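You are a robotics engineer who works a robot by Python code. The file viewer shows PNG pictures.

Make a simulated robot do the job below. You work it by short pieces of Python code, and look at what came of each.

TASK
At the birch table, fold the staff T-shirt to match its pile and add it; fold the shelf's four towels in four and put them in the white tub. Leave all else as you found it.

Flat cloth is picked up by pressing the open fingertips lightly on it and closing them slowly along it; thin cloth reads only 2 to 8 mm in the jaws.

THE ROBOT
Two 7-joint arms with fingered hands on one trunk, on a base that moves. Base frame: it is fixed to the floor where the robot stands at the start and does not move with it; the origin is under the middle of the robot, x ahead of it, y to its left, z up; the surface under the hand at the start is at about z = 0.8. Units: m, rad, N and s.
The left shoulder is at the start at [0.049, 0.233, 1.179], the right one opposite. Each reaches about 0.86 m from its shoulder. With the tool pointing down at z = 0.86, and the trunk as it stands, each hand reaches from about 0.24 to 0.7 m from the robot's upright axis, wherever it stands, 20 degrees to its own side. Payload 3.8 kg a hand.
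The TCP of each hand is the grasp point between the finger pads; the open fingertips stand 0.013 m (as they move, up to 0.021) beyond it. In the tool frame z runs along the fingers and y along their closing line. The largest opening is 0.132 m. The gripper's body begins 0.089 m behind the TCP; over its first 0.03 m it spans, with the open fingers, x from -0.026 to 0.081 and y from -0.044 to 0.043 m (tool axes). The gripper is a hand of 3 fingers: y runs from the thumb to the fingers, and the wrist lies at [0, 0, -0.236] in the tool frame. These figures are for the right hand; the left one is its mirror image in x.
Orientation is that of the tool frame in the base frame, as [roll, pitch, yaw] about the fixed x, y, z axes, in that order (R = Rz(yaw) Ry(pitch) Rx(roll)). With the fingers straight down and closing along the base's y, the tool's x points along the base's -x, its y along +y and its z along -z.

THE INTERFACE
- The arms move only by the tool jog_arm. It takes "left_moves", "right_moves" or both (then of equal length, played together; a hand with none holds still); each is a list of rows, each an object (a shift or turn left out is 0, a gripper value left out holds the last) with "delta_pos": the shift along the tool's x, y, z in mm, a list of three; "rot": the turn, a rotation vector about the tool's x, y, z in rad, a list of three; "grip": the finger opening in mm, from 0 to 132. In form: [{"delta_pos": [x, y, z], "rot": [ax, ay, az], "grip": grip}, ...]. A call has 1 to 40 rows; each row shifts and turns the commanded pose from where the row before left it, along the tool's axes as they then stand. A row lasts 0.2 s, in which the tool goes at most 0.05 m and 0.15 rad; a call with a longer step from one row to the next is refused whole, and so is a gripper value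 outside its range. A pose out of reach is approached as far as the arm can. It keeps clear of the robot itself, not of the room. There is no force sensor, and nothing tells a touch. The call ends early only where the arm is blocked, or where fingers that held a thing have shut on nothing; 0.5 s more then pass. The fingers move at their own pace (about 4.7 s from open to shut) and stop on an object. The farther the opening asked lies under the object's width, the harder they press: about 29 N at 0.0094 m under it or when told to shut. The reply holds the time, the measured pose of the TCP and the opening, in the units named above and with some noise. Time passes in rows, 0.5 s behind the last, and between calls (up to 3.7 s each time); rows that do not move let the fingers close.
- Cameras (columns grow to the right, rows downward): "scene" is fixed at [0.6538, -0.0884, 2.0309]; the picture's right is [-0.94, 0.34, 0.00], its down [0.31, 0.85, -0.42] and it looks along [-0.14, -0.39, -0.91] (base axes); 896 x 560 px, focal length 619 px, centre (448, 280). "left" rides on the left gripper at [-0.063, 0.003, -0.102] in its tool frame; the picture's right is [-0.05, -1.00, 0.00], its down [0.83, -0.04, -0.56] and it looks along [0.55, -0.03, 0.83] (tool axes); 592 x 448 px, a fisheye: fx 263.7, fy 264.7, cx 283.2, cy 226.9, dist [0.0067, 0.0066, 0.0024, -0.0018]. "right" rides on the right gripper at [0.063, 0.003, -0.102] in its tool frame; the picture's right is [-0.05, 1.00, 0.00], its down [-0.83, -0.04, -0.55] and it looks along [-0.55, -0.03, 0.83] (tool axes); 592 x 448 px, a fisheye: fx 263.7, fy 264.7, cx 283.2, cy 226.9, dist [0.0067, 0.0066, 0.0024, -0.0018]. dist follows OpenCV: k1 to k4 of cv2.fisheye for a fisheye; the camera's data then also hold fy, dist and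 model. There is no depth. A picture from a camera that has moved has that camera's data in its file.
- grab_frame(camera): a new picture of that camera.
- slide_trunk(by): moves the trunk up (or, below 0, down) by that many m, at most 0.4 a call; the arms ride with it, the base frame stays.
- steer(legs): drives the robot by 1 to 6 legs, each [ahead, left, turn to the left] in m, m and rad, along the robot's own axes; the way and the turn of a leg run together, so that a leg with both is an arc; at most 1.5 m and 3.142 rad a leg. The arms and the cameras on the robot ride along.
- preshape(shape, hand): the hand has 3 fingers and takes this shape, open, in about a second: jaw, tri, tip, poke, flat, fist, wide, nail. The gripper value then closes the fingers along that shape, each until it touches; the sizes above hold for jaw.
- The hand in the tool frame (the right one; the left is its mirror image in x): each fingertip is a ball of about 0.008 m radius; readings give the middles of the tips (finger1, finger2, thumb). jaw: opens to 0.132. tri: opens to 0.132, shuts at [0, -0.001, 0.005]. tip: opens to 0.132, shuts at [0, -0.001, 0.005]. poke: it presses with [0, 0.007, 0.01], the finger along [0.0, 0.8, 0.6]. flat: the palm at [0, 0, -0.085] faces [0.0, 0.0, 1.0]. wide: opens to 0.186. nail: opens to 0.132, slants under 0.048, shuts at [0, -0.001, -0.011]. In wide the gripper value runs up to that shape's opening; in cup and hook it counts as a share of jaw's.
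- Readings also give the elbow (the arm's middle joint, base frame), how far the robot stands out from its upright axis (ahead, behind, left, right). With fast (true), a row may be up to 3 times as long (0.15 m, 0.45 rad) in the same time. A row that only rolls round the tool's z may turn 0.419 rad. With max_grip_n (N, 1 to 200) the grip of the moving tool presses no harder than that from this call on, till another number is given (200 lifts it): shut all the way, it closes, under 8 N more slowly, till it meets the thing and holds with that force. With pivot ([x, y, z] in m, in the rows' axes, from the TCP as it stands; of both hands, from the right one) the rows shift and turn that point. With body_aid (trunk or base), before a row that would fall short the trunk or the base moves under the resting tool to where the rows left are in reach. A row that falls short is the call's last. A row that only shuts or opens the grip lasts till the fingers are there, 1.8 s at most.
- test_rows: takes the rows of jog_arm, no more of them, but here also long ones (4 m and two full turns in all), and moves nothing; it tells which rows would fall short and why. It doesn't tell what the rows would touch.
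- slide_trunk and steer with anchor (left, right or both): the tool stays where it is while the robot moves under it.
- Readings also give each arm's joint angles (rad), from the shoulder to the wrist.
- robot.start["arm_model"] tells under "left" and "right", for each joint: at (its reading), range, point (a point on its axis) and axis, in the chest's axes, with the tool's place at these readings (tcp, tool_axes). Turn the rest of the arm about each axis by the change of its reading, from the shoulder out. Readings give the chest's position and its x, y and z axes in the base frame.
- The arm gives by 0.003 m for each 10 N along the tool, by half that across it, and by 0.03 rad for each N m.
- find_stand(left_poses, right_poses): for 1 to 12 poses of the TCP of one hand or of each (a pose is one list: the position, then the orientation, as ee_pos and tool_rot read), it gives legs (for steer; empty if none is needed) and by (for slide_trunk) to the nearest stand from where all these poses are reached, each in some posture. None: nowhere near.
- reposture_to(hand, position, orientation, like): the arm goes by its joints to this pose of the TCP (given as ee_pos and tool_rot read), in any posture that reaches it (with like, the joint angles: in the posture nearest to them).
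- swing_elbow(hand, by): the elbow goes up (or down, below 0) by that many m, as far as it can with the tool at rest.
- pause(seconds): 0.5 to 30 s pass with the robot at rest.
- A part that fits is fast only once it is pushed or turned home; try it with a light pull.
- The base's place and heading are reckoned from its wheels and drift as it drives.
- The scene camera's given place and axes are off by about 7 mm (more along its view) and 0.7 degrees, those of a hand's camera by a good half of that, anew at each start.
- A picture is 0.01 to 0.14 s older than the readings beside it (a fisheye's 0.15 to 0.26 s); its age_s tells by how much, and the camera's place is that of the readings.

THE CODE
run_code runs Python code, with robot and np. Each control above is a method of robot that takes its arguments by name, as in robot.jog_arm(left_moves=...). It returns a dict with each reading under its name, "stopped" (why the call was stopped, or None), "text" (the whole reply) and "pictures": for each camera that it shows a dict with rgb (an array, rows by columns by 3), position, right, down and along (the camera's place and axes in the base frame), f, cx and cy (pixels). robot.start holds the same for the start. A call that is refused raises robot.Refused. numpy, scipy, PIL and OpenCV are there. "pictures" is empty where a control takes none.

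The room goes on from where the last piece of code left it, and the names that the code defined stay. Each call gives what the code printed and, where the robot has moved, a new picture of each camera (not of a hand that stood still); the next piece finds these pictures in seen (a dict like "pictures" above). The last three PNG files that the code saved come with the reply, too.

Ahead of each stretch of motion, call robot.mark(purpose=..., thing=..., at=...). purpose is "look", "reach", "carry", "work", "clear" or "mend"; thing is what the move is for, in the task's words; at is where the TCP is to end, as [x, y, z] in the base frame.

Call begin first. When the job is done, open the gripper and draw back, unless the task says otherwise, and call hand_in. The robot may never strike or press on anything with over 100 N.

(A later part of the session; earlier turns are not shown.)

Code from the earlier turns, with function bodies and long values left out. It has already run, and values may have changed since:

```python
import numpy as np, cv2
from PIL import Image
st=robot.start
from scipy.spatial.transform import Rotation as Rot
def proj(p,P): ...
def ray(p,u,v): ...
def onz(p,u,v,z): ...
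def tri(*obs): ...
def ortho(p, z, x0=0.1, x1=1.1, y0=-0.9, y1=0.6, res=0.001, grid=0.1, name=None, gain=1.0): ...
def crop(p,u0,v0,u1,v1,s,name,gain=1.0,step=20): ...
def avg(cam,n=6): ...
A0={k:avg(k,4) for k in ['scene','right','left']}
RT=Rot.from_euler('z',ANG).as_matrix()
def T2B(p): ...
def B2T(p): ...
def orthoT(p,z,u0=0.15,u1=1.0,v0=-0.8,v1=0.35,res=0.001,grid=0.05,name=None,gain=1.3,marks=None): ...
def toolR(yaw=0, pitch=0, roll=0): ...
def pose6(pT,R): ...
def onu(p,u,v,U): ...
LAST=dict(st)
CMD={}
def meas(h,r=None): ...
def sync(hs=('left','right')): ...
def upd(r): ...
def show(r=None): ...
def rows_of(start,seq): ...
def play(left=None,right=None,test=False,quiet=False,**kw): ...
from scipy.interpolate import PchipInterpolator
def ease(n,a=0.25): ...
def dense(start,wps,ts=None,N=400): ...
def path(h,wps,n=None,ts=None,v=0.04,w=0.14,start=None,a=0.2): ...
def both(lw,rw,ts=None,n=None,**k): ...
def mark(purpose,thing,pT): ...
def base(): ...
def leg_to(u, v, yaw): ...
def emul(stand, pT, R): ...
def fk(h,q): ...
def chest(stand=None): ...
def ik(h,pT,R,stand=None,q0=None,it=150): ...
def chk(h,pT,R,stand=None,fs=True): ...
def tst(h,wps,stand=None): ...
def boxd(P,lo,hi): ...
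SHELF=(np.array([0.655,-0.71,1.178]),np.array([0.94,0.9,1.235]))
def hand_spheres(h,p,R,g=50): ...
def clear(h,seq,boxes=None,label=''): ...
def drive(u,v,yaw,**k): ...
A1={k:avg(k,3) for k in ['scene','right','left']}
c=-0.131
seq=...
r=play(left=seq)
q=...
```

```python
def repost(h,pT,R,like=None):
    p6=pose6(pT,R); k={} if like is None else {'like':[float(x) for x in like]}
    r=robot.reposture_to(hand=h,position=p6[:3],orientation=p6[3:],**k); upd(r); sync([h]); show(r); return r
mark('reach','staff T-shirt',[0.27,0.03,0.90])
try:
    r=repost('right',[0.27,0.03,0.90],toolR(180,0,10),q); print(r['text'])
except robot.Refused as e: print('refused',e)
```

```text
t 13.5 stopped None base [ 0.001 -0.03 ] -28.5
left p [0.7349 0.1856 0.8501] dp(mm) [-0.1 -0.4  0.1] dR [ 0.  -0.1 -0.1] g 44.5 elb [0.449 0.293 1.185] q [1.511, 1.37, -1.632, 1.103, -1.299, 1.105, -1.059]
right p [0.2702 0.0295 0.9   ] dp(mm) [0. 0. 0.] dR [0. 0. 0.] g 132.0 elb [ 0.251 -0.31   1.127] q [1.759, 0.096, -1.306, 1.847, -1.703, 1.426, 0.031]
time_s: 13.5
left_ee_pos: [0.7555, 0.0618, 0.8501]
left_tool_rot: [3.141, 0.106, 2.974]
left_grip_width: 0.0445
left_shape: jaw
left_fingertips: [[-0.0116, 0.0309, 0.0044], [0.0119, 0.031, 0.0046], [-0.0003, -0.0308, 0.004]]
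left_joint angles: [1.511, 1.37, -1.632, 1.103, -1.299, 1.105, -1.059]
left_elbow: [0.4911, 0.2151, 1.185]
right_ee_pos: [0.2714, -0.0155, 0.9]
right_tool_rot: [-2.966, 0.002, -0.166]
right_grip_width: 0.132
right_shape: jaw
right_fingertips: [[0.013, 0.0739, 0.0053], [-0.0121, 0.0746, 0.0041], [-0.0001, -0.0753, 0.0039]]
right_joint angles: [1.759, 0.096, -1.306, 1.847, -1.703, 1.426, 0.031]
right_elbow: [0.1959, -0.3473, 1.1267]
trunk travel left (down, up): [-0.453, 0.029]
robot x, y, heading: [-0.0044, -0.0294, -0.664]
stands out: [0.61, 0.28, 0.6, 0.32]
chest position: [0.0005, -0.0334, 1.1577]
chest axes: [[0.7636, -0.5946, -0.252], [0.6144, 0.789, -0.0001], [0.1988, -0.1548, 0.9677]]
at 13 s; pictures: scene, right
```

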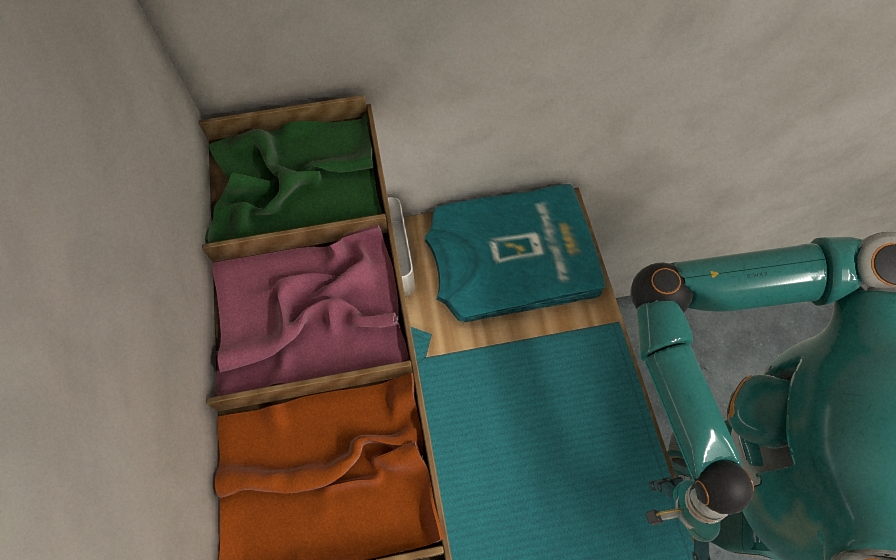

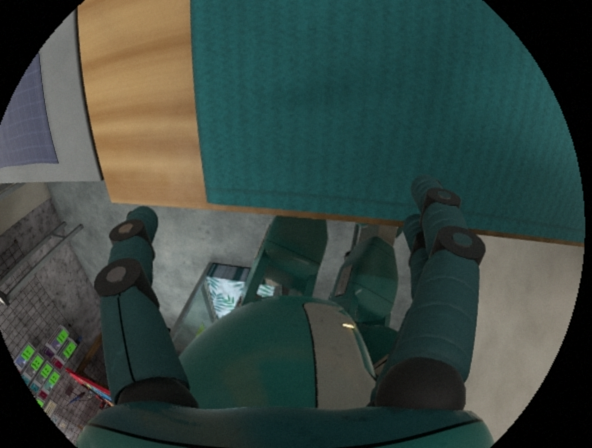

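```python
A2={k:avg(k,3) for k in ['scene','right','left']}
orthoT(A2['left'],0.8,0.55,0.95,-0.05,0.35,res=0.0005,name='a.png',gain=1.6)
orthoT(A2['right'],0.8,0.18,0.45,-0.15,0.3,res=0.0005,name='b.png',gain=1.6)
# where the model puts the fingertips in the hand pictures
for h in('left','right'):
    p,R=meas(h); tips=np.array(LAST[h+'_fingertips'])@R.T+p
    print(h,proj(A2[h],T2B(tips)).round(1).tolist())
p,R=meas('right'); print(proj(A2['scene'],T2B(np.array(LAST['right_fingertips']+[[0,0,-0.236],[0.063,0.003,-0.102]])@R.T+p)).round(1).tolist(), proj(A2['scene'],np.array(LAST['right_elbow'])))
crop(A2['scene'],620,240,780,540,4,'c.png',1.4)
```

```text
left [[215.7, 188.8], [219.4, 230.9], [345.6, 216.2]]
right [[430.8, 184.0], [422.7, 227.5], [141.2, 220.9]]
[[649.8, 483.0], [663.4, 479.7], [690.7, 571.5], [718.9, 482.5], [651.7, 513.8]] [661.71198196 288.48059506]
at 13 s; pictures: a.png, b.png, c.png
```

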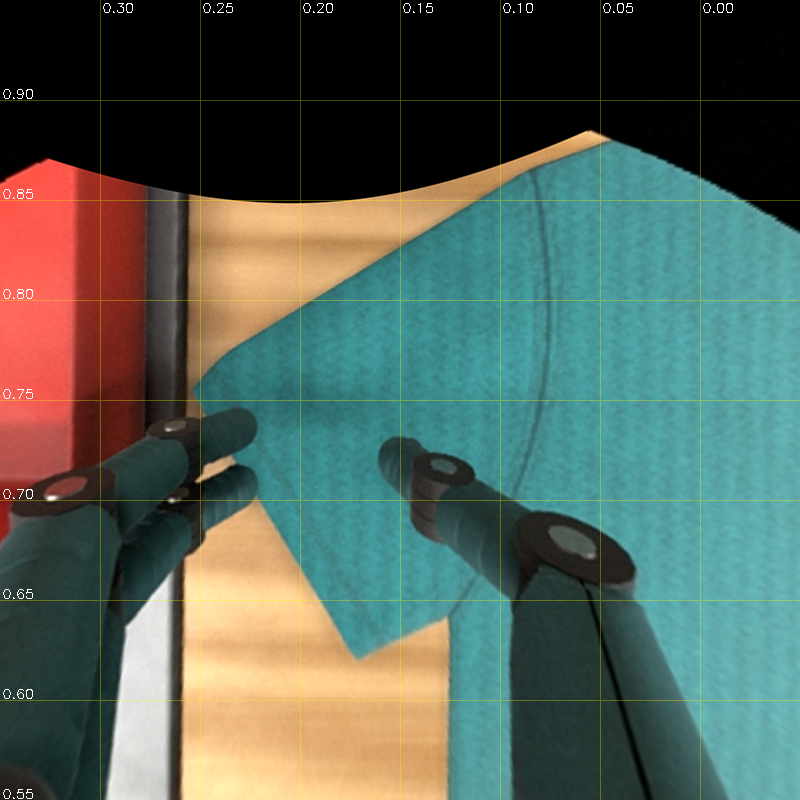

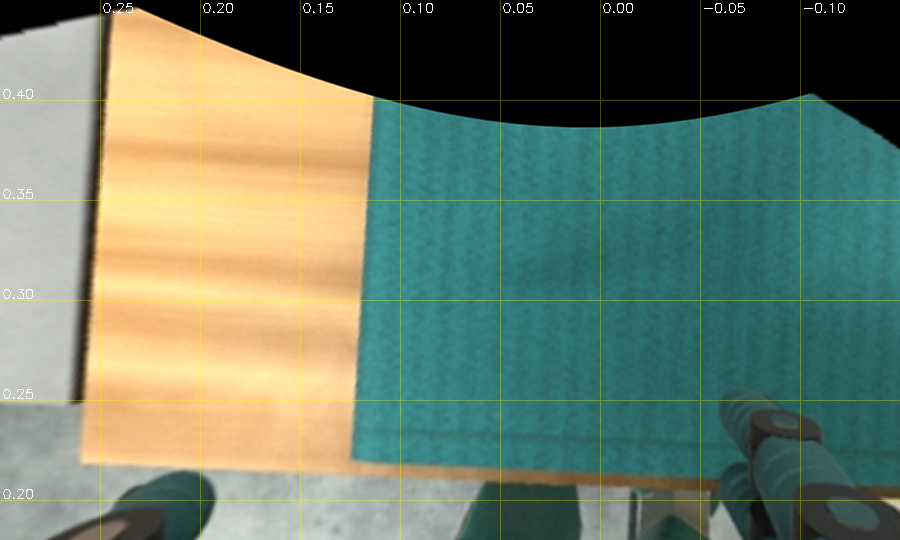

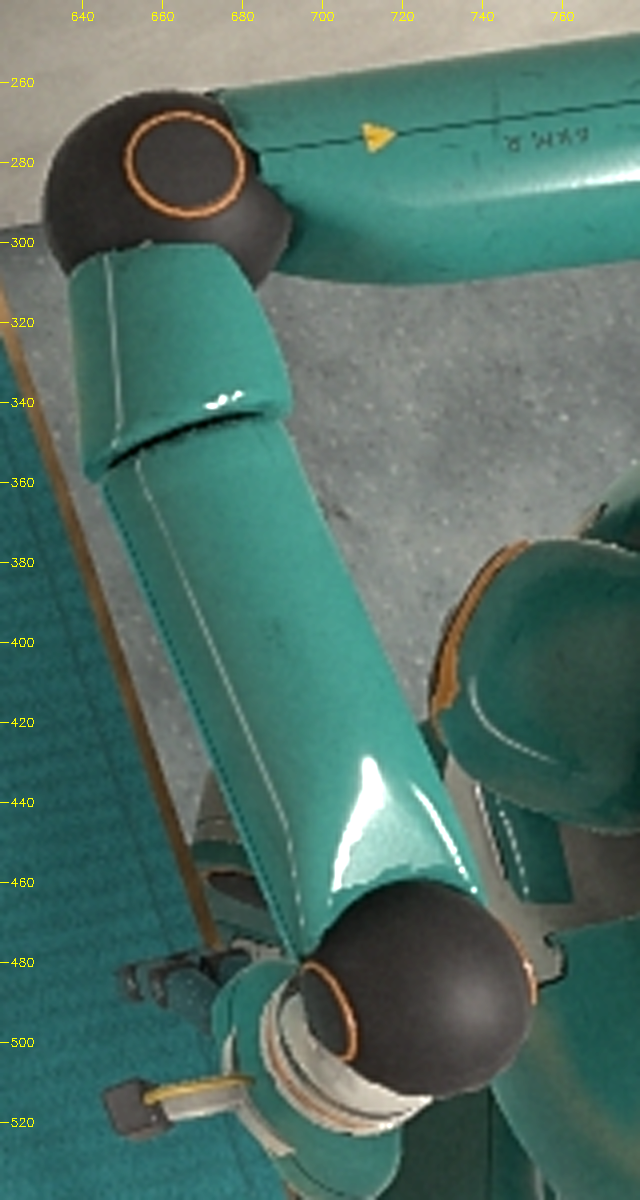

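```python
def camtool(h,p,r=None):
    r=r or LAST
    Rb=Rot.from_euler('xyz',r[h+'_tool_rot']).as_matrix(); pb=np.array(r[h+'_ee_pos'])
    q=dict(p); q['position']=Rb.T@(p['position']-pb)
    for k in('right','down','along'): q[k]=Rb.T@p[k]
    return q
CT={h:camtool(h,st['pictures'][h],st) for h in('left','right')}
for h in CT: print(h,{k:np.round(CT[h][k],4) for k in('position','right','down','along')}, {k:np.round(camtool(h,A2[h])[k],4) for k in('position','right','down','along')})
def ballimg(h,rgb,tips,off=(0,0,0),s=6,half=30):
    q=dict(CT[h]); q['position']=q['position']+np.array(off); out=[]
    for t in tips:
        t=np.array(t); uv=proj(q,t); u0,v0=int(uv[0])-half,int(uv[1])-half
        im=cv2.resize(rgb[v0:v0+2*half,u0:u0+2*half],None,fx=s,fy=s,interpolation=cv2.INTER_CUBIC); im=np.clip(im*2.0,0,255).astype(np.uint8)
        d=t-q['position']; d/=np.linalg.norm(d); a=np.cross(d,[1,0,0]); a/=np.linalg.norm(a); b=np.cross(d,a)
        for th in np.linspace(0,6.28,40):
            w=proj(q,t+0.008*(a*np.cos(th)+b*np.sin(th))); cv2.circle(im,(int((w[0]-u0+0.5)*s),int((w[1]-v0+0.5)*s)),1,(255,0,0),-1)
        out.append(im)
    return np.hstack(out)
TL2=LAST['left_fingertips']
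Image.fromarray(np.vstack([ballimg('left',A0['left']['rgb'],st['left_fingertips']),ballimg('left',A2['left']['rgb'],TL2),ballimg('right',A1['right']['rgb'],st['right_fingertips'])])).save('a.png')
```

```text
left {'position': array([-0.0636,  0.0028, -0.103 ]), 'right': array([-5.100e-02, -9.987e-01, -4.000e-04]), 'down': array([ 0.8303, -0.0422, -0.5558]), 'along': array([ 0.555 , -0.0287,  0.8313])} {'position': array([-0.0637,  0.0027, -0.1028]), 'right': array([-5.120e-02, -9.987e-01, -1.000e-04]), 'down': array([ 0.8309, -0.0426, -0.5549]), 'along': array([ 0.5541, -0.0285,  0.832 ])}
right {'position': array([ 0.0624,  0.0025, -0.103 ]), 'right': array([-0.0515,  0.9987, -0.    ]), 'down': array([-0.8312, -0.0429, -0.5543]), 'along': array([-0.5537, -0.0284,  0.8323])} {'position': array([ 0.0634,  0.0032, -0.103 ]), 'right': array([-5.120e-02,  9.988e-01, -1.000e-04]), 'down': array([-0.831 , -0.0426, -0.5545]), 'along': array([-0.5538, -0.0283,  0.8321])}
at 13 s; pictures: a.png
```

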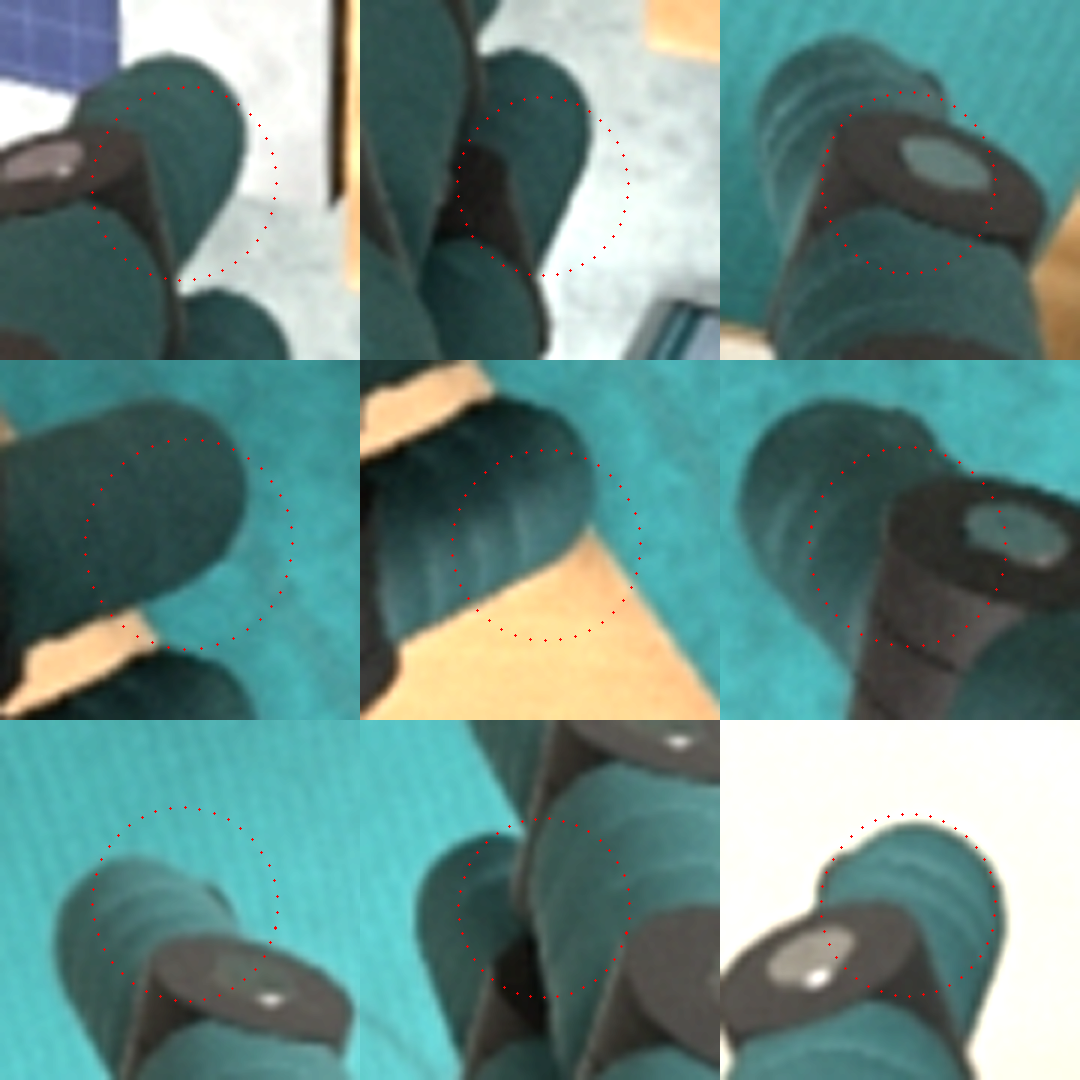

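```python
from scipy.optimize import least_squares
obs={'left':list(zip(st['left_fingertips']+TL2,[(-3,-7.8),(-4.7,-10),(-11.3,-10.5),(-5.3,-9),(-5.7,-10.5),(-12.3,-8.8)])),
     'right':list(zip(st['right_fingertips'],[(-7.8,5.8),(-8.5,0.5),(1.8,0.7)]))}
def adj(p,x):
    # x: shift and turn in the camera's own axes
    M=np.array([p['right'],p['down'],p['along']]).T; q=dict(p); q['position']=p['position']+M@x[:3]
    M2=M@Rot.from_rotvec(x[3:6]).as_matrix(); q['right'],q['down'],q['along']=M2.T; return q
CAL={'scene':np.zeros(6)}
for h in obs:
    def res(x):
        r=[(proj(adj(CT[h],x),np.array(t))-proj(CT[h],np.array(t))-d)/1.5 for t,d in obs[h]]
        return np.r_[np.ravel(r),x[:3]/0.003,x[3:]/0.005]
    s=least_squares(res,np.zeros(6),x_scale=0.001); CAL[h]=s.x; print(h,(s.x*1000).round(1),s.fun.round(1))
def pic(cam,n=3): return adj(avg(cam,n),CAL[cam])
mark('reach','staff T-shirt',[0.738,0.195,0.813])
l,r_=both([([0.738,0.195,0.822],toolR(0,0),45)],[([0.25,0.075,0.85],toolR(180,0,3),50),([0.247,0.087,0.822],toolR(180,0,0),36)])
for i in range(len(r_)): r_[i]=(r_[i][0],r_[i][1],36)
l=path('left',[([0.738,0.195,0.822],toolR(0,0),45)],n=14); r_=path('right',[([0.25,0.075,0.85],toolR(180,0,3),36),([0.247,0.087,0.822],toolR(180,0,0),36)],n=14)
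r_=[(a,b,36) for a,b,_ in r_]
play(l,r_,test=True); play(l,r_)
print(LAST['left_fingertips'],LAST['right_fingertips'])
B={k:pic(k) for k in('left','right')}
orthoT(B['left'],0.8,0.62,0.85,0.05,0.32,res=0.0004,name='a.png',gain=1.6)
orthoT(B['right'],0.8,0.18,0.38,-0.05,0.22,res=0.0004,name='b.png',gain=1.6)
```

```text
left [ 4.2  4.9 -4.1 -1.8  2.6 -0.1] [ 0.1 -0.3  0.9  0.6  0.2  0.8 -1.  -0.1 -0.6  0.4  1.  -0.8  1.4  1.6
 -1.4 -0.4  0.5 -0. ]
right [ 1.7 -0.9 -5.2 -0.2  1.6 -2.8] [-0.2 -1.5  0.6  1.  -0.1  0.5  0.6 -0.3 -1.7 -0.   0.3 -0.6]
test 14 rows, step 1 : every row is in reach
left fingertips at the last pose, as now bent (base frame): [[0.777, 0.098, 0.817], [0.753, 0.102, 0.817], [0.755, 0.039, 0.818]]
right fingertips at the last pose, as now bent (base frame): [[0.257, -0.03, 0.817], [0.234, -0.026, 0.817], [0.27, 0.119, 0.818]]
t 16.8 stopped None base [ 0.001 -0.03 ] -28.5
left p [0.7375 0.1938 0.8227] dp(mm) [-0.5 -1.2  0.7] dR [ 0.3 -0.2 -0.1] g 44.5 elb [0.462 0.263 1.155] q [1.449, 1.237, -1.606, 0.84, -1.203, 1.206, -1.223]
right p [0.2471 0.0867 0.8211] dp(mm) [ 0.1 -0.3 -0.9] dR [-0.  -0.1 -0. ] g 37.3 elb [ 0.246 -0.209  1.103] q [1.775, -0.223, -1.484, 1.566, -1.77, 1.435, 0.096]
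[[-0.0116, 0.0309, 0.0044], [0.0119, 0.031, 0.0046], [-0.0003, -0.0308, 0.004]] [[0.0122, 0.0259, 0.005], [-0.0124, 0.0257, 0.0051], [0.0004, -0.026, 0.0039]]
at 17 s; pictures: scene, right, left, a.png, b.png
```

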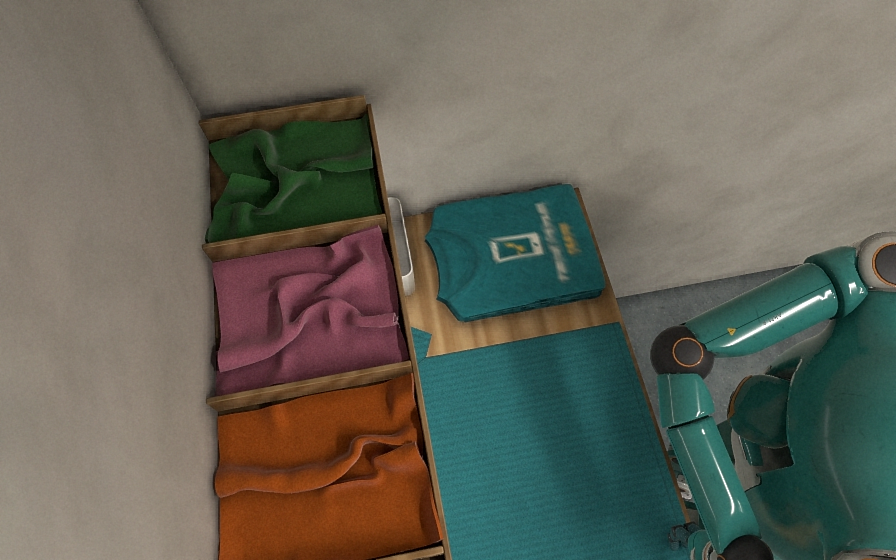

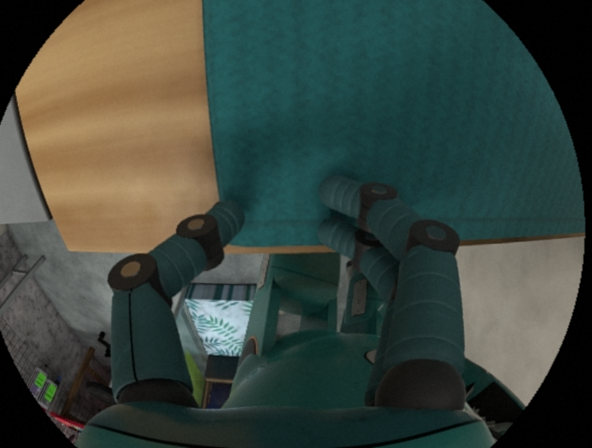

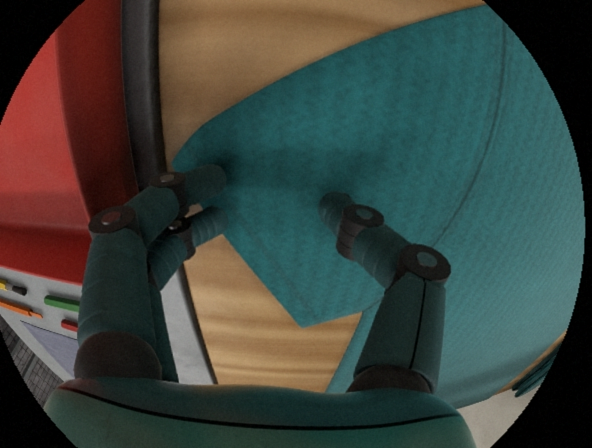

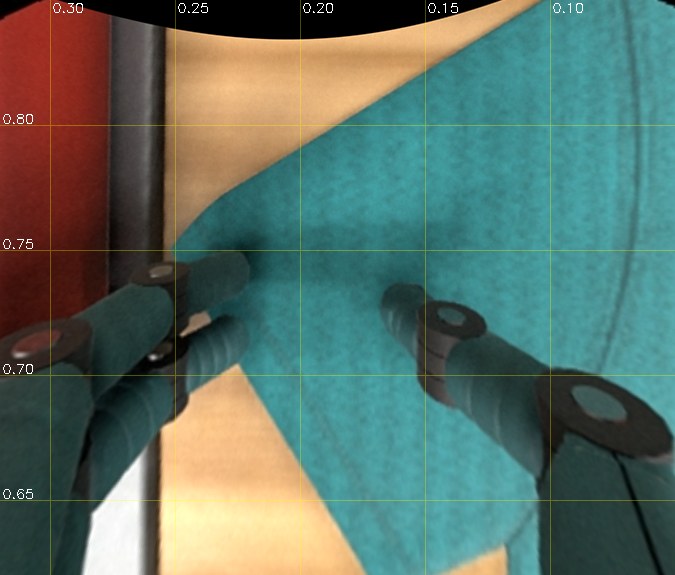

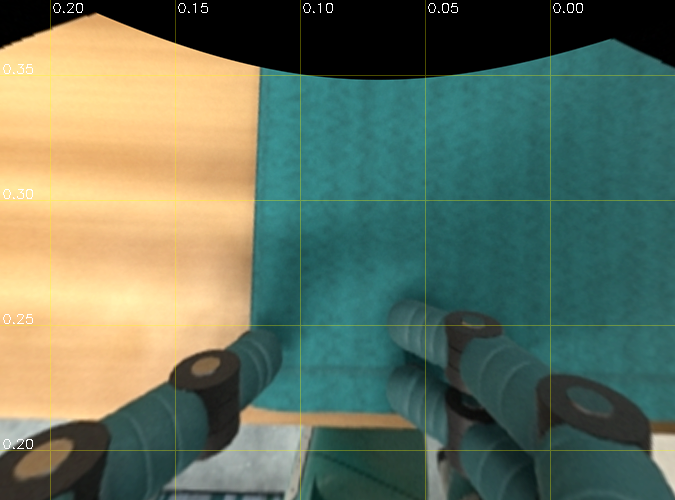

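```python
CTm={'left':(np.array([-0.0633,0.003,-0.1029]),camtool('left',A2['left'])),'right':(np.array([0.0633,0.003,-0.1029]),camtool('right',A2['right']))}
def mpose(h,n=8):
    ps=[robot.grab_frame(camera=h)['pictures'][h] for i in range(n)]
    Mt=np.array([CTm[h][1][k] for k in('right','down','along')]).T
    Rs=Rot.from_matrix([np.array([p[k] for k in('right','down','along')]).T@Mt.T for p in ps]).mean().as_matrix()
    pos=np.array([p['position'] for p in ps])
    return B2T(pos.mean(0)-Rs@CTm[h][0]),RT.T@Rs,pos.std(0)
def resid(hs=('left','right'),n=8):
    out={}
    for h in hs:
        p,R,sd=mpose(h,n); out[h]=p-CMD[h][0]
        print('  ',h,'cmd z',round(CMD[h][0][2],4),'resid mm',(out[h]*1000).round(1),'dR',np.degrees(Rot.from_matrix(R@CMD[h][1].T).as_rotvec()).round(2),'sd',(sd*1000).round(1),'tips',LAST[h+'_fingertips'])
    return out
def shift(h,d,n=2,g=None):
    p,R,g0=CMD[h]; return [(p+np.array(d)*(i+1)/n,R,g0 if g is None else g) for i in range(n)]
resid()
play(shift('left',[0,0,-0.008],3),shift('right',[0,0,-0.008],3),quiet=True); resid()
```

```text
left cmd z 0.822 resid mm [-10.6  -1.2   7.6] dR [ 0.58  5.78 -0.07] sd [0. 0. 0.] tips [[-0.0116, 0.0309, 0.0044], [0.0119, 0.031, 0.0046], [-0.0003, -0.0308, 0.004]]
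   right cmd z 0.822 resid mm [  0.6 -19.   -0.1] dR [-10.04  -0.29  -0.05] sd [0. 0. 0.] tips [[0.0122, 0.0259, 0.005], [-0.0124, 0.0257, 0.0051], [0.0004, -0.026, 0.0039]]
   left cmd z 0.814 resid mm [-9.5 -0.8 10. ] dR [ 0.73  5.72 -0.07] sd [0. 0. 0.] tips [[-0.0116, 0.0302, 0.0056], [0.0119, 0.031, 0.0046], [-0.0003, -0.0308, 0.004]]
   right cmd z 0.814 resid mm [  0.1 -19.3   3.7] dR [-10.09  -0.35  -0.05] sd [0. 0. 0.] tips [[0.0122, 0.0259, 0.005], [-0.0124, 0.0257, 0.0051], [-0.0002, -0.0272, 0.0035]]
at 18 s; pictures: scene, right, left
```

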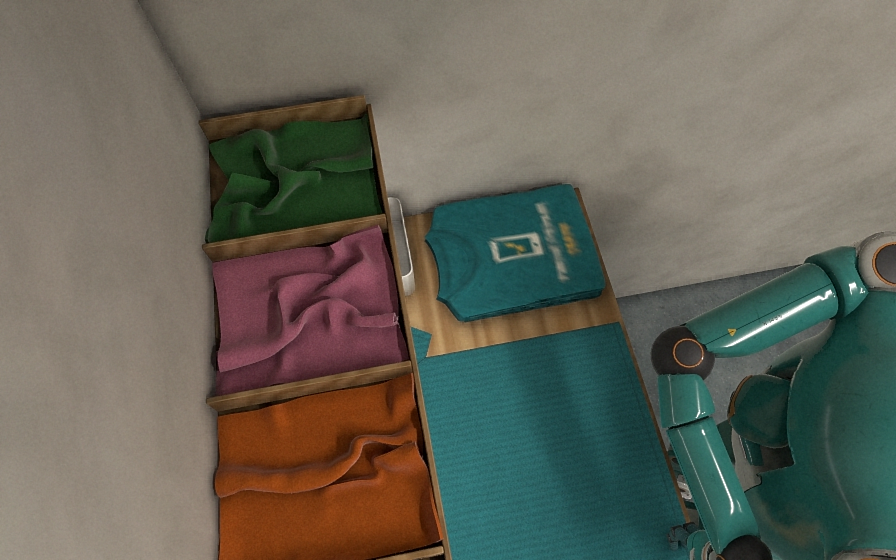

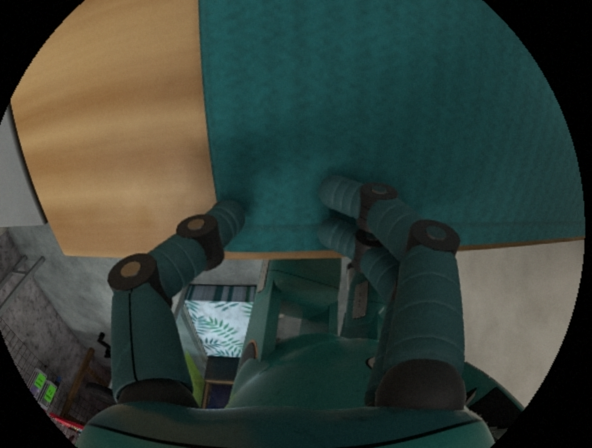

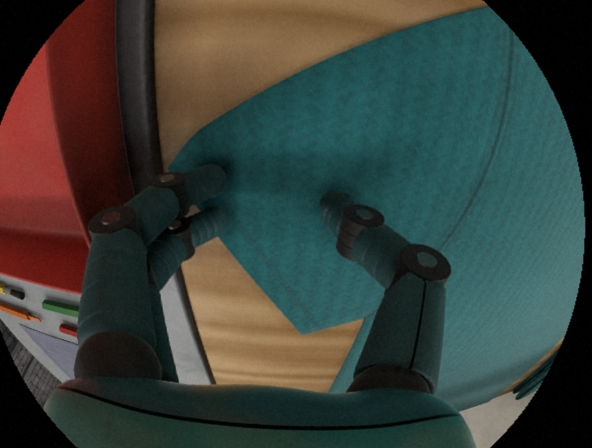

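```python
show()
def pinch(h,still=None,step=4.5,n=None,dz=0.0,tail=2):
    # still: +1 keeps the two fingers in place, -1 the thumb, 0 closes about the middle
    p,R,g0=CMD[h]; n=n or int(np.ceil(g0/step)); seq=[]
    for i in range(1,n+1):
        g=g0*(1-i/n); gg=max(g,2.0)
        seq.append((p+R[:,1]*(still or 0)*(g0-gg)/2000+np.array([0,0,dz*i/n]),R,g))
    return seq+[seq[-1]]*tail
mark('work','staff T-shirt',[0.738,0.173,0.814])
play(pinch('left',-1,n=10),pinch('right',+1,n=10))
print(LAST['left_fingertips'],LAST['right_fingertips'])
def zoomhands(name='a.png',hs=('left','right'),box=(150,100,430,340),s=3,gain=1.7):
    ims=[]
    for h in hs:
        p=avg(h,3); im=p['rgb'][box[1]:box[3],box[0]:box[2]]
        ims.append(np.clip(cv2.resize(im,None,fx=s,fy=s,interpolation=cv2.INTER_CUBIC)*gain,0,255).astype(np.uint8))
    Image.fromarray(np.hstack(ims)).save(name)
zoomhands()
```

```text
t 17.9 stopped None base [ 0.001 -0.03 ] -28.5
left p [0.7385 0.194  0.8168] dp(mm) [ 0.5 -1.   2.8] dR [ 0.4 -0.2 -0.1] g 45.0 elb [0.464 0.259 1.15 ] q [1.436, 1.22, -1.604, 0.813, -1.201, 1.201, -1.234]
right p [0.2468 0.0866 0.8169] dp(mm) [-0.2 -0.4  2.9] dR [-0.  -0.2 -0. ] g 35.7 elb [ 0.245 -0.208  1.102] q [1.768, -0.227, -1.494, 1.557, -1.775, 1.428, 0.093]
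t 20.4 stopped None base [ 0.001 -0.03 ] -28.5
left p [0.7379 0.1715 0.815 ] dp(mm) [-0.1 -2.   1. ] dR [-0.  -0.2 -0.1] g 7.9 elb [0.466 0.25  1.149] q [1.452, 1.194, -1.604, 0.827, -1.211, 1.199, -1.19]
right p [0.2468 0.0705 0.8148] dp(mm) [-0.2  0.5  0.8] dR [ 0.1 -0.2 -0. ] g 7.4 elb [ 0.247 -0.224  1.102] q [1.759, -0.176, -1.506, 1.616, -1.782, 1.421, 0.101]
[[-0.0113, 0.0065, 0.0028], [0.0117, 0.0073, 0.0041], [0.0, -0.0046, -0.0009]] [[0.0122, 0.0063, 0.0035], [-0.012, 0.0075, 0.0029], [-0.0002, -0.0063, 0.002]]
at 20 s; pictures: scene, right, left, a.png
```

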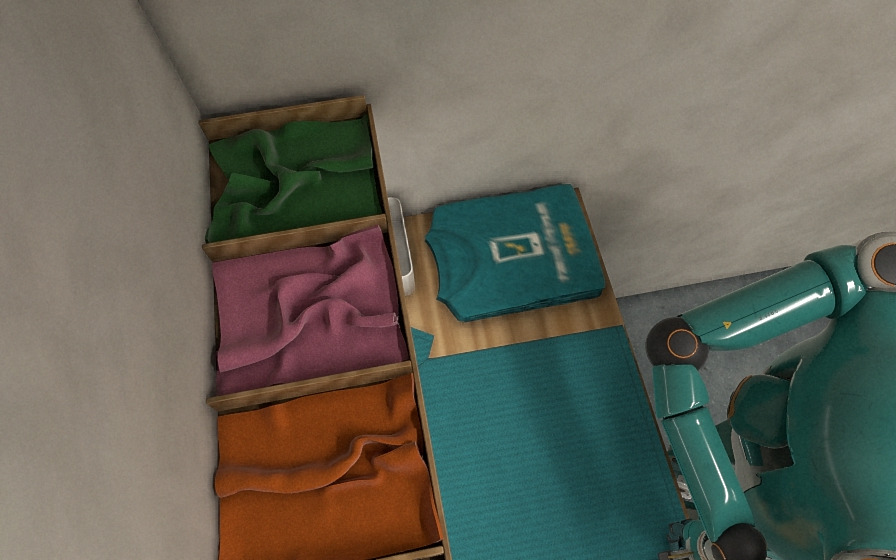

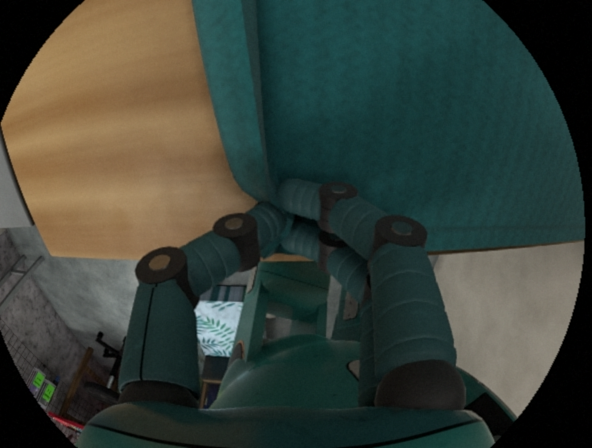

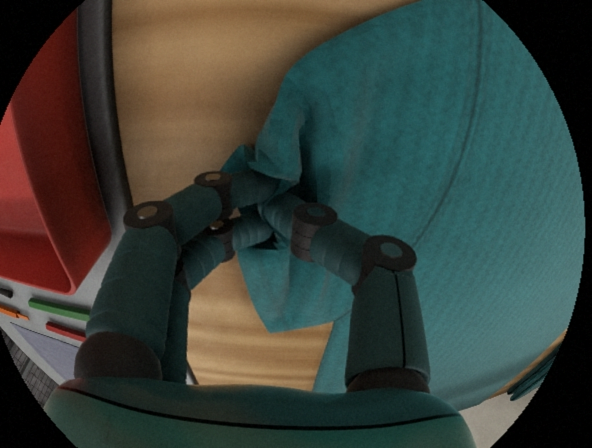

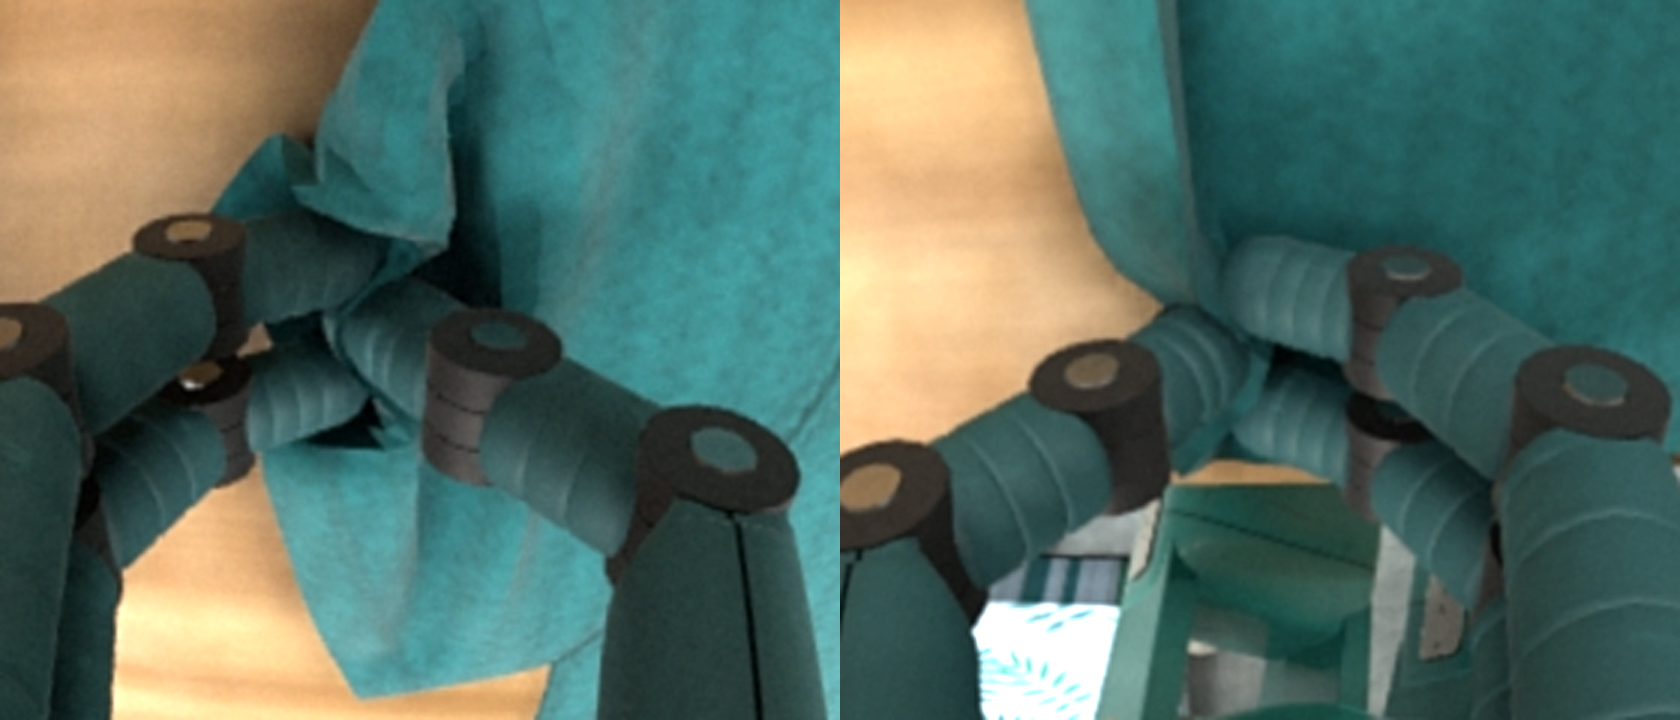

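```python
def arcseq(h,vend,H,zend,yaw,pit,rol,n,uend=None):
    p0,R0,g=CMD[h]; s=ease(n,0.2); seq=[]
    fpit=PchipInterpolator(*zip(*pit)); frol=PchipInterpolator(*zip(*rol))
    for x in s:
        ph=np.pi*x; k=(1-np.cos(ph))/2
        seq.append((np.array([p0[0]+((uend or p0[0])-p0[0])*k,p0[1]+(vend-p0[1])*k,p0[2]+H*np.sin(ph)+(zend-p0[2])*k]),toolR(yaw,float(fpit(x)),float(frol(x))),0))
    return seq
l=arcseq('left',-0.135,0.11,0.832,0,[(0,0),(0.2,24),(0.42,38),(0.65,36),(1,22)],[(0,0),(0.4,5),(1,25)],24,uend=0.736)
r_=arcseq('right',-0.036,0.045,0.828,180,[(0,0),(1,0)],[(0,0),(0.6,32),(1,40)],24)
clear('left',l); clear('right',r_); t=play(l,r_,test=True)
if 'every row' in t['text']:
    mark('work','staff T-shirt',l[-1][0]); play(l,r_)
    B={k:pic(k) for k in('left','right','scene')}
    orthoT(B['scene'],0.805,name='a.png')
```

```text
left 24 rows; clearance {'shelf': (0.04, 6, 0)} zmin 0.84 vmin -0.269
 right 24 rows; clearance {'shelf': (0.378, 8, 0)} zmin 0.824 vmin -0.23
test 24 rows, step 1 : left hand would fall short: row 23, 24 (row 23: the arm is stretched; short by 0.008 m and 0.035 rad; the last pose is in reach with the trunk moved by -0.15 m; with body_aid the robot looks for a place from which the rows are in reach)
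left fingertips at the last pose, as now bent (base frame): [[0.716, -0.253, 0.837], [0.695, -0.245, 0.829], [0.702, -0.261, 0.83]]
right fingertips at the last pose, as now bent (base frame): [[0.249, -0.08, 0.822], [0.225, -0.077, 0.821], [0.238, -0.071, 0.831]]
at 20 s; pictures: scene
```

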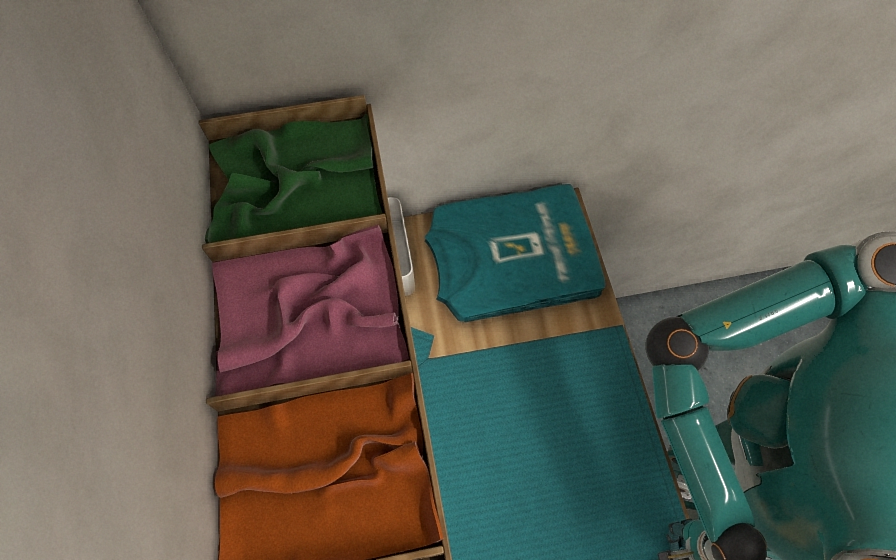

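```python
l=arcseq('left',-0.135,0.11,0.832,0,[(0,0),(0.2,24),(0.42,38),(0.65,38),(1,28)],[(0,0),(0.4,4),(1,16)],24,uend=0.736)
clear('left',l); t=play(l,r_,test=True)
if 'every row' in t['text']:
    mark('work','staff T-shirt',l[-1][0]); play(l,r_)
    B={k:pic(k) for k in('left','right','scene')}
    orthoT(B['left'],0.805,0.5,1.0,-0.4,0.2,res=0.0006,name='a.png',gain=1.6)
    orthoT(B['right'],0.805,0.15,0.65,-0.3,0.3,res=0.0006,name='b.png',gain=1.6)
```

```text
left 24 rows; clearance {'shelf': (0.04, 6, 0)} zmin 0.846 vmin -0.234
test 24 rows, step 1 : every row is in reach
left fingertips at the last pose, as now bent (base frame): [[0.716, -0.252, 0.837], [0.695, -0.246, 0.826], [0.702, -0.261, 0.83]]
right fingertips at the last pose, as now bent (base frame): [[0.249, -0.08, 0.822], [0.225, -0.077, 0.821], [0.238, -0.071, 0.831]]
t 25.6 stopped None base [ 0.001 -0.03 ] -28.5
left p [ 0.7351 -0.1366  0.8319] dp(mm) [-0.9 -1.6 -0.1] dR [-0.1 -0.   0. ] g 7.2 elb [0.454 0.033 1.128] q [1.667, 0.531, -1.667, 0.754, -1.913, 1.243, -0.407]
right p [ 0.2469 -0.0364  0.8279] dp(mm) [-0.1 -0.4 -0.1] dR [-0.2  0.  -0.2] g 6.4 elb [ 0.144 -0.468  1.034] q [1.323, 0.574, -1.41, 2.101, -1.829, 0.866, -0.342]
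at 26 s; pictures: scene, right, left, a.png, b.png
```

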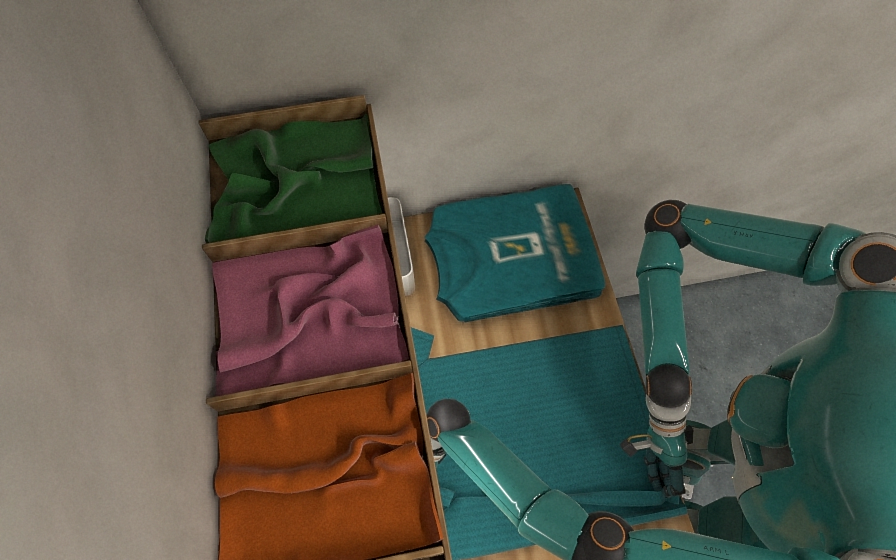

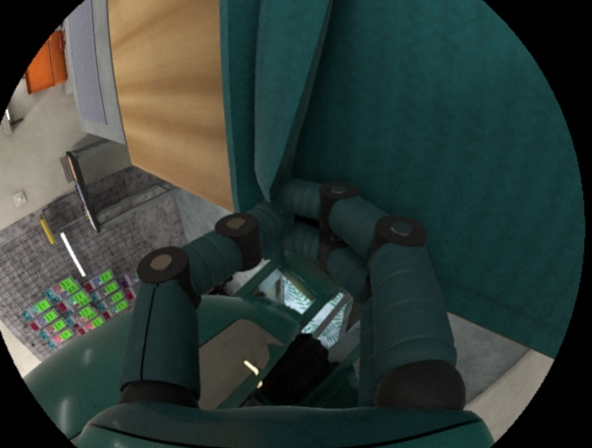

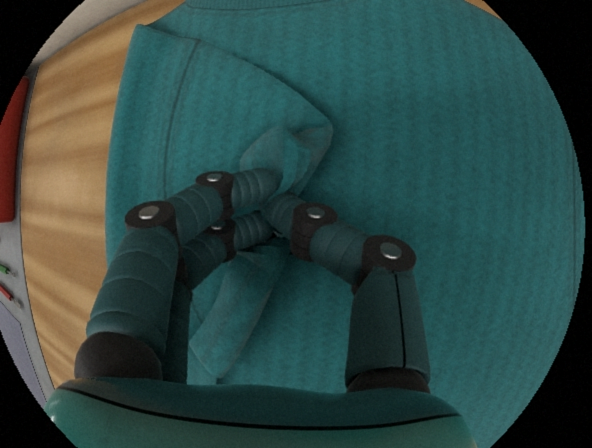

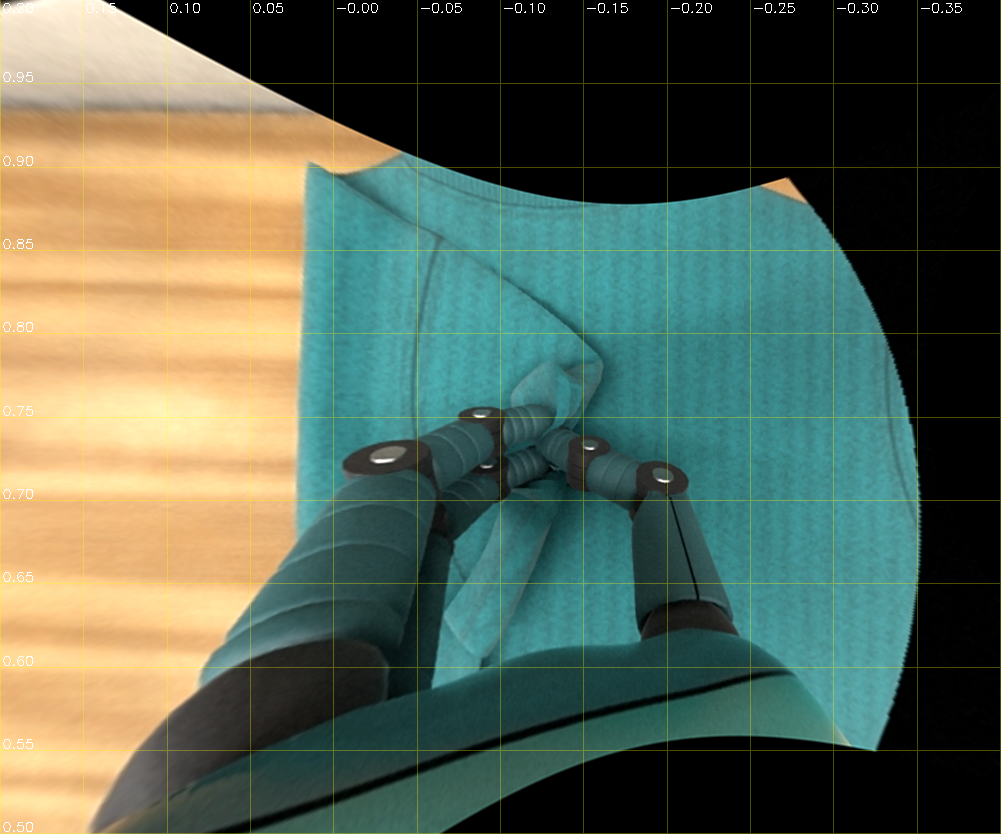

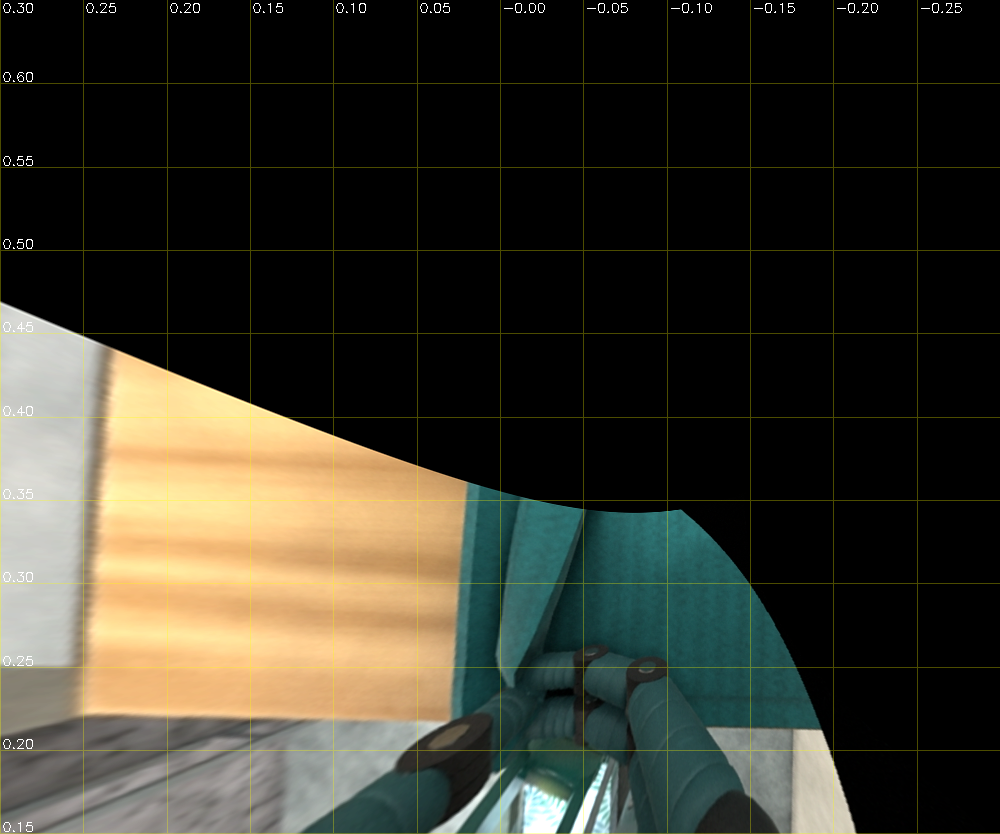

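```python
orthoT(B['scene'],0.808,0.15,0.7,-0.75,0.1,res=0.0007,name='a.png',gain=1.4)
crop(B['scene'],420,440,720,560,4,'b.png',1.5)
```

```text
at 26 s; pictures: a.png, b.png
```

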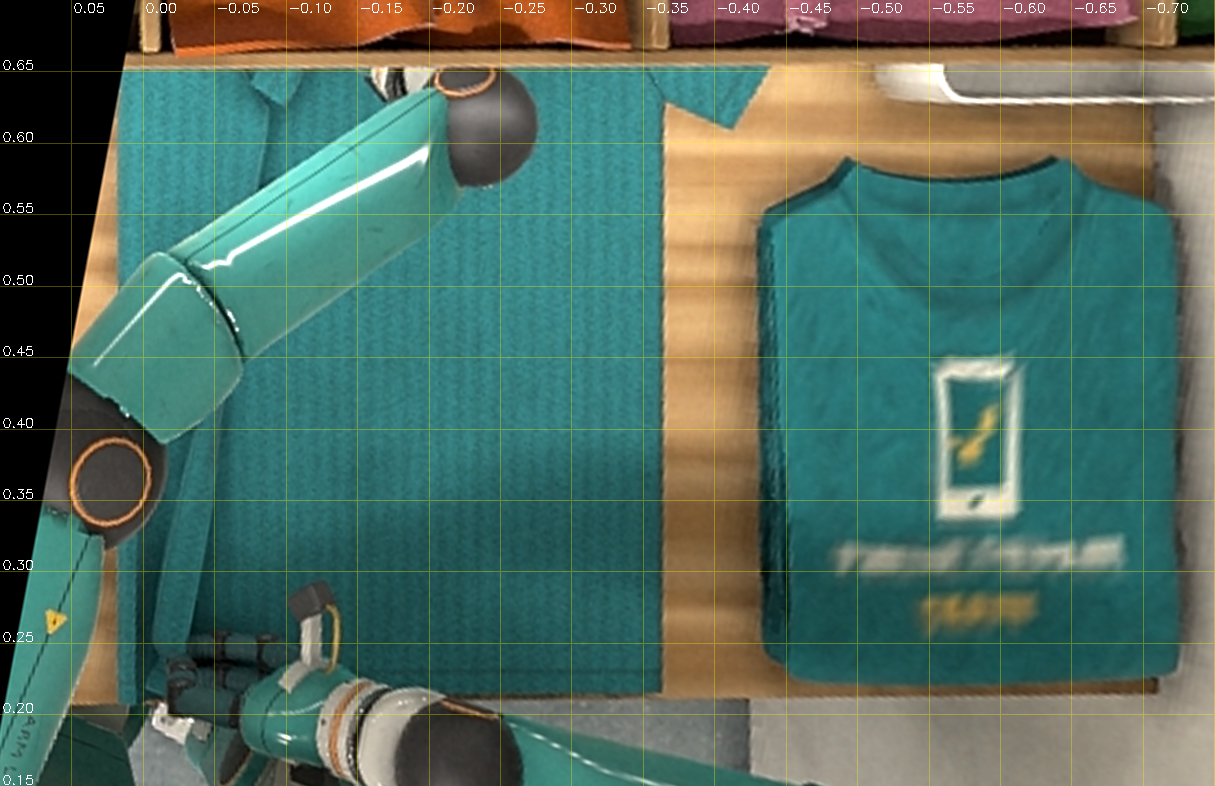

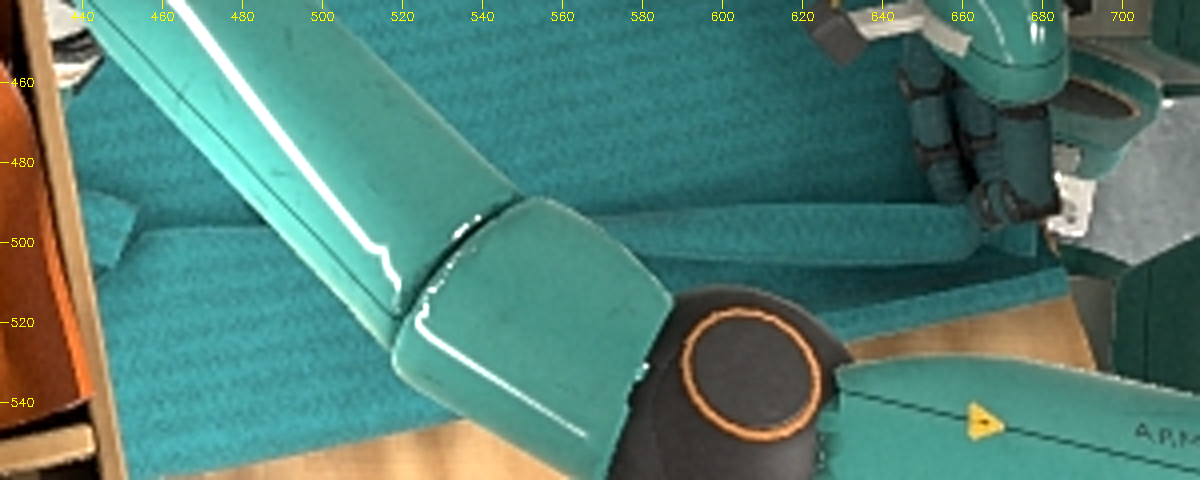

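```python
mark('clear','staff T-shirt',[0.62,-0.2,0.89])
pl,Rl,_=CMD['left']; pr,Rr_,_=CMD['right']
l=[(pl+np.array([0,-0.002*i,0.0008*i]),Rl,min(5*i+5,30)) for i in range(1,6)]
r_=[(pr+np.array([0,-0.002*i,0.0014*i]),Rr_,min(5*i+5,30)) for i in range(1,6)]
l+=path('left',[([0.73,-0.19,0.85],toolR(0,28,12),40),([0.64,-0.2,0.89],toolR(0,22,5),45)],n=12,start=l[-1])
r_+=path('right',[([0.247,-0.09,0.845],toolR(180,0,35),36),([0.27,-0.15,0.90],toolR(180,0,15),36)],n=12,start=r_[-1])
clear('left',l); t=play(l,r_,test=True)
if 'every row' in t['text']:
    play(l,r_)
    B={k:pic(k) for k in('left','right','scene')}
    orthoT(B['left'],0.808,0.4,1.0,-0.55,0.2,res=0.0008,name='a.png',gain=1.6)
    orthoT(B['scene'],0.808,0.15,0.7,-0.75,0.1,res=0.0007,name='b.png',gain=1.4)
```

```text
left 17 rows; clearance {'shelf': (0.07, 12, 0)} zmin 0.847 vmin -0.275
test 17 rows, step 1 : every row is in reach
left fingertips at the last pose, as now bent (base frame): [[0.61, -0.301, 0.892], [0.589, -0.295, 0.883], [0.596, -0.309, 0.89]]
right fingertips at the last pose, as now bent (base frame): [[0.252, -0.2, 0.896], [0.229, -0.196, 0.896], [0.242, -0.187, 0.901]]
t 29.8 stopped None base [ 0.001 -0.03 ] -28.5
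left p [ 0.639  -0.2017  0.8907] dp(mm) [-1.  -1.7  0.7] dR [ 0.1 -0.2  0.1] g 42.4 elb [0.466 0.058 1.177] q [1.773, 0.658, -1.564, 1.192, -1.827, 1.353, -0.112]
right p [ 0.2695 -0.1498  0.9008] dp(mm) [-0.5  0.2  0.8] dR [-0.   0.  -0.2] g 35.7 elb [ 0.162 -0.489  1.153] q [1.655, 0.719, -1.344, 2.166, -1.593, 1.251, -0.279]
at 30 s; pictures: scene, right, left, a.png, b.png
```

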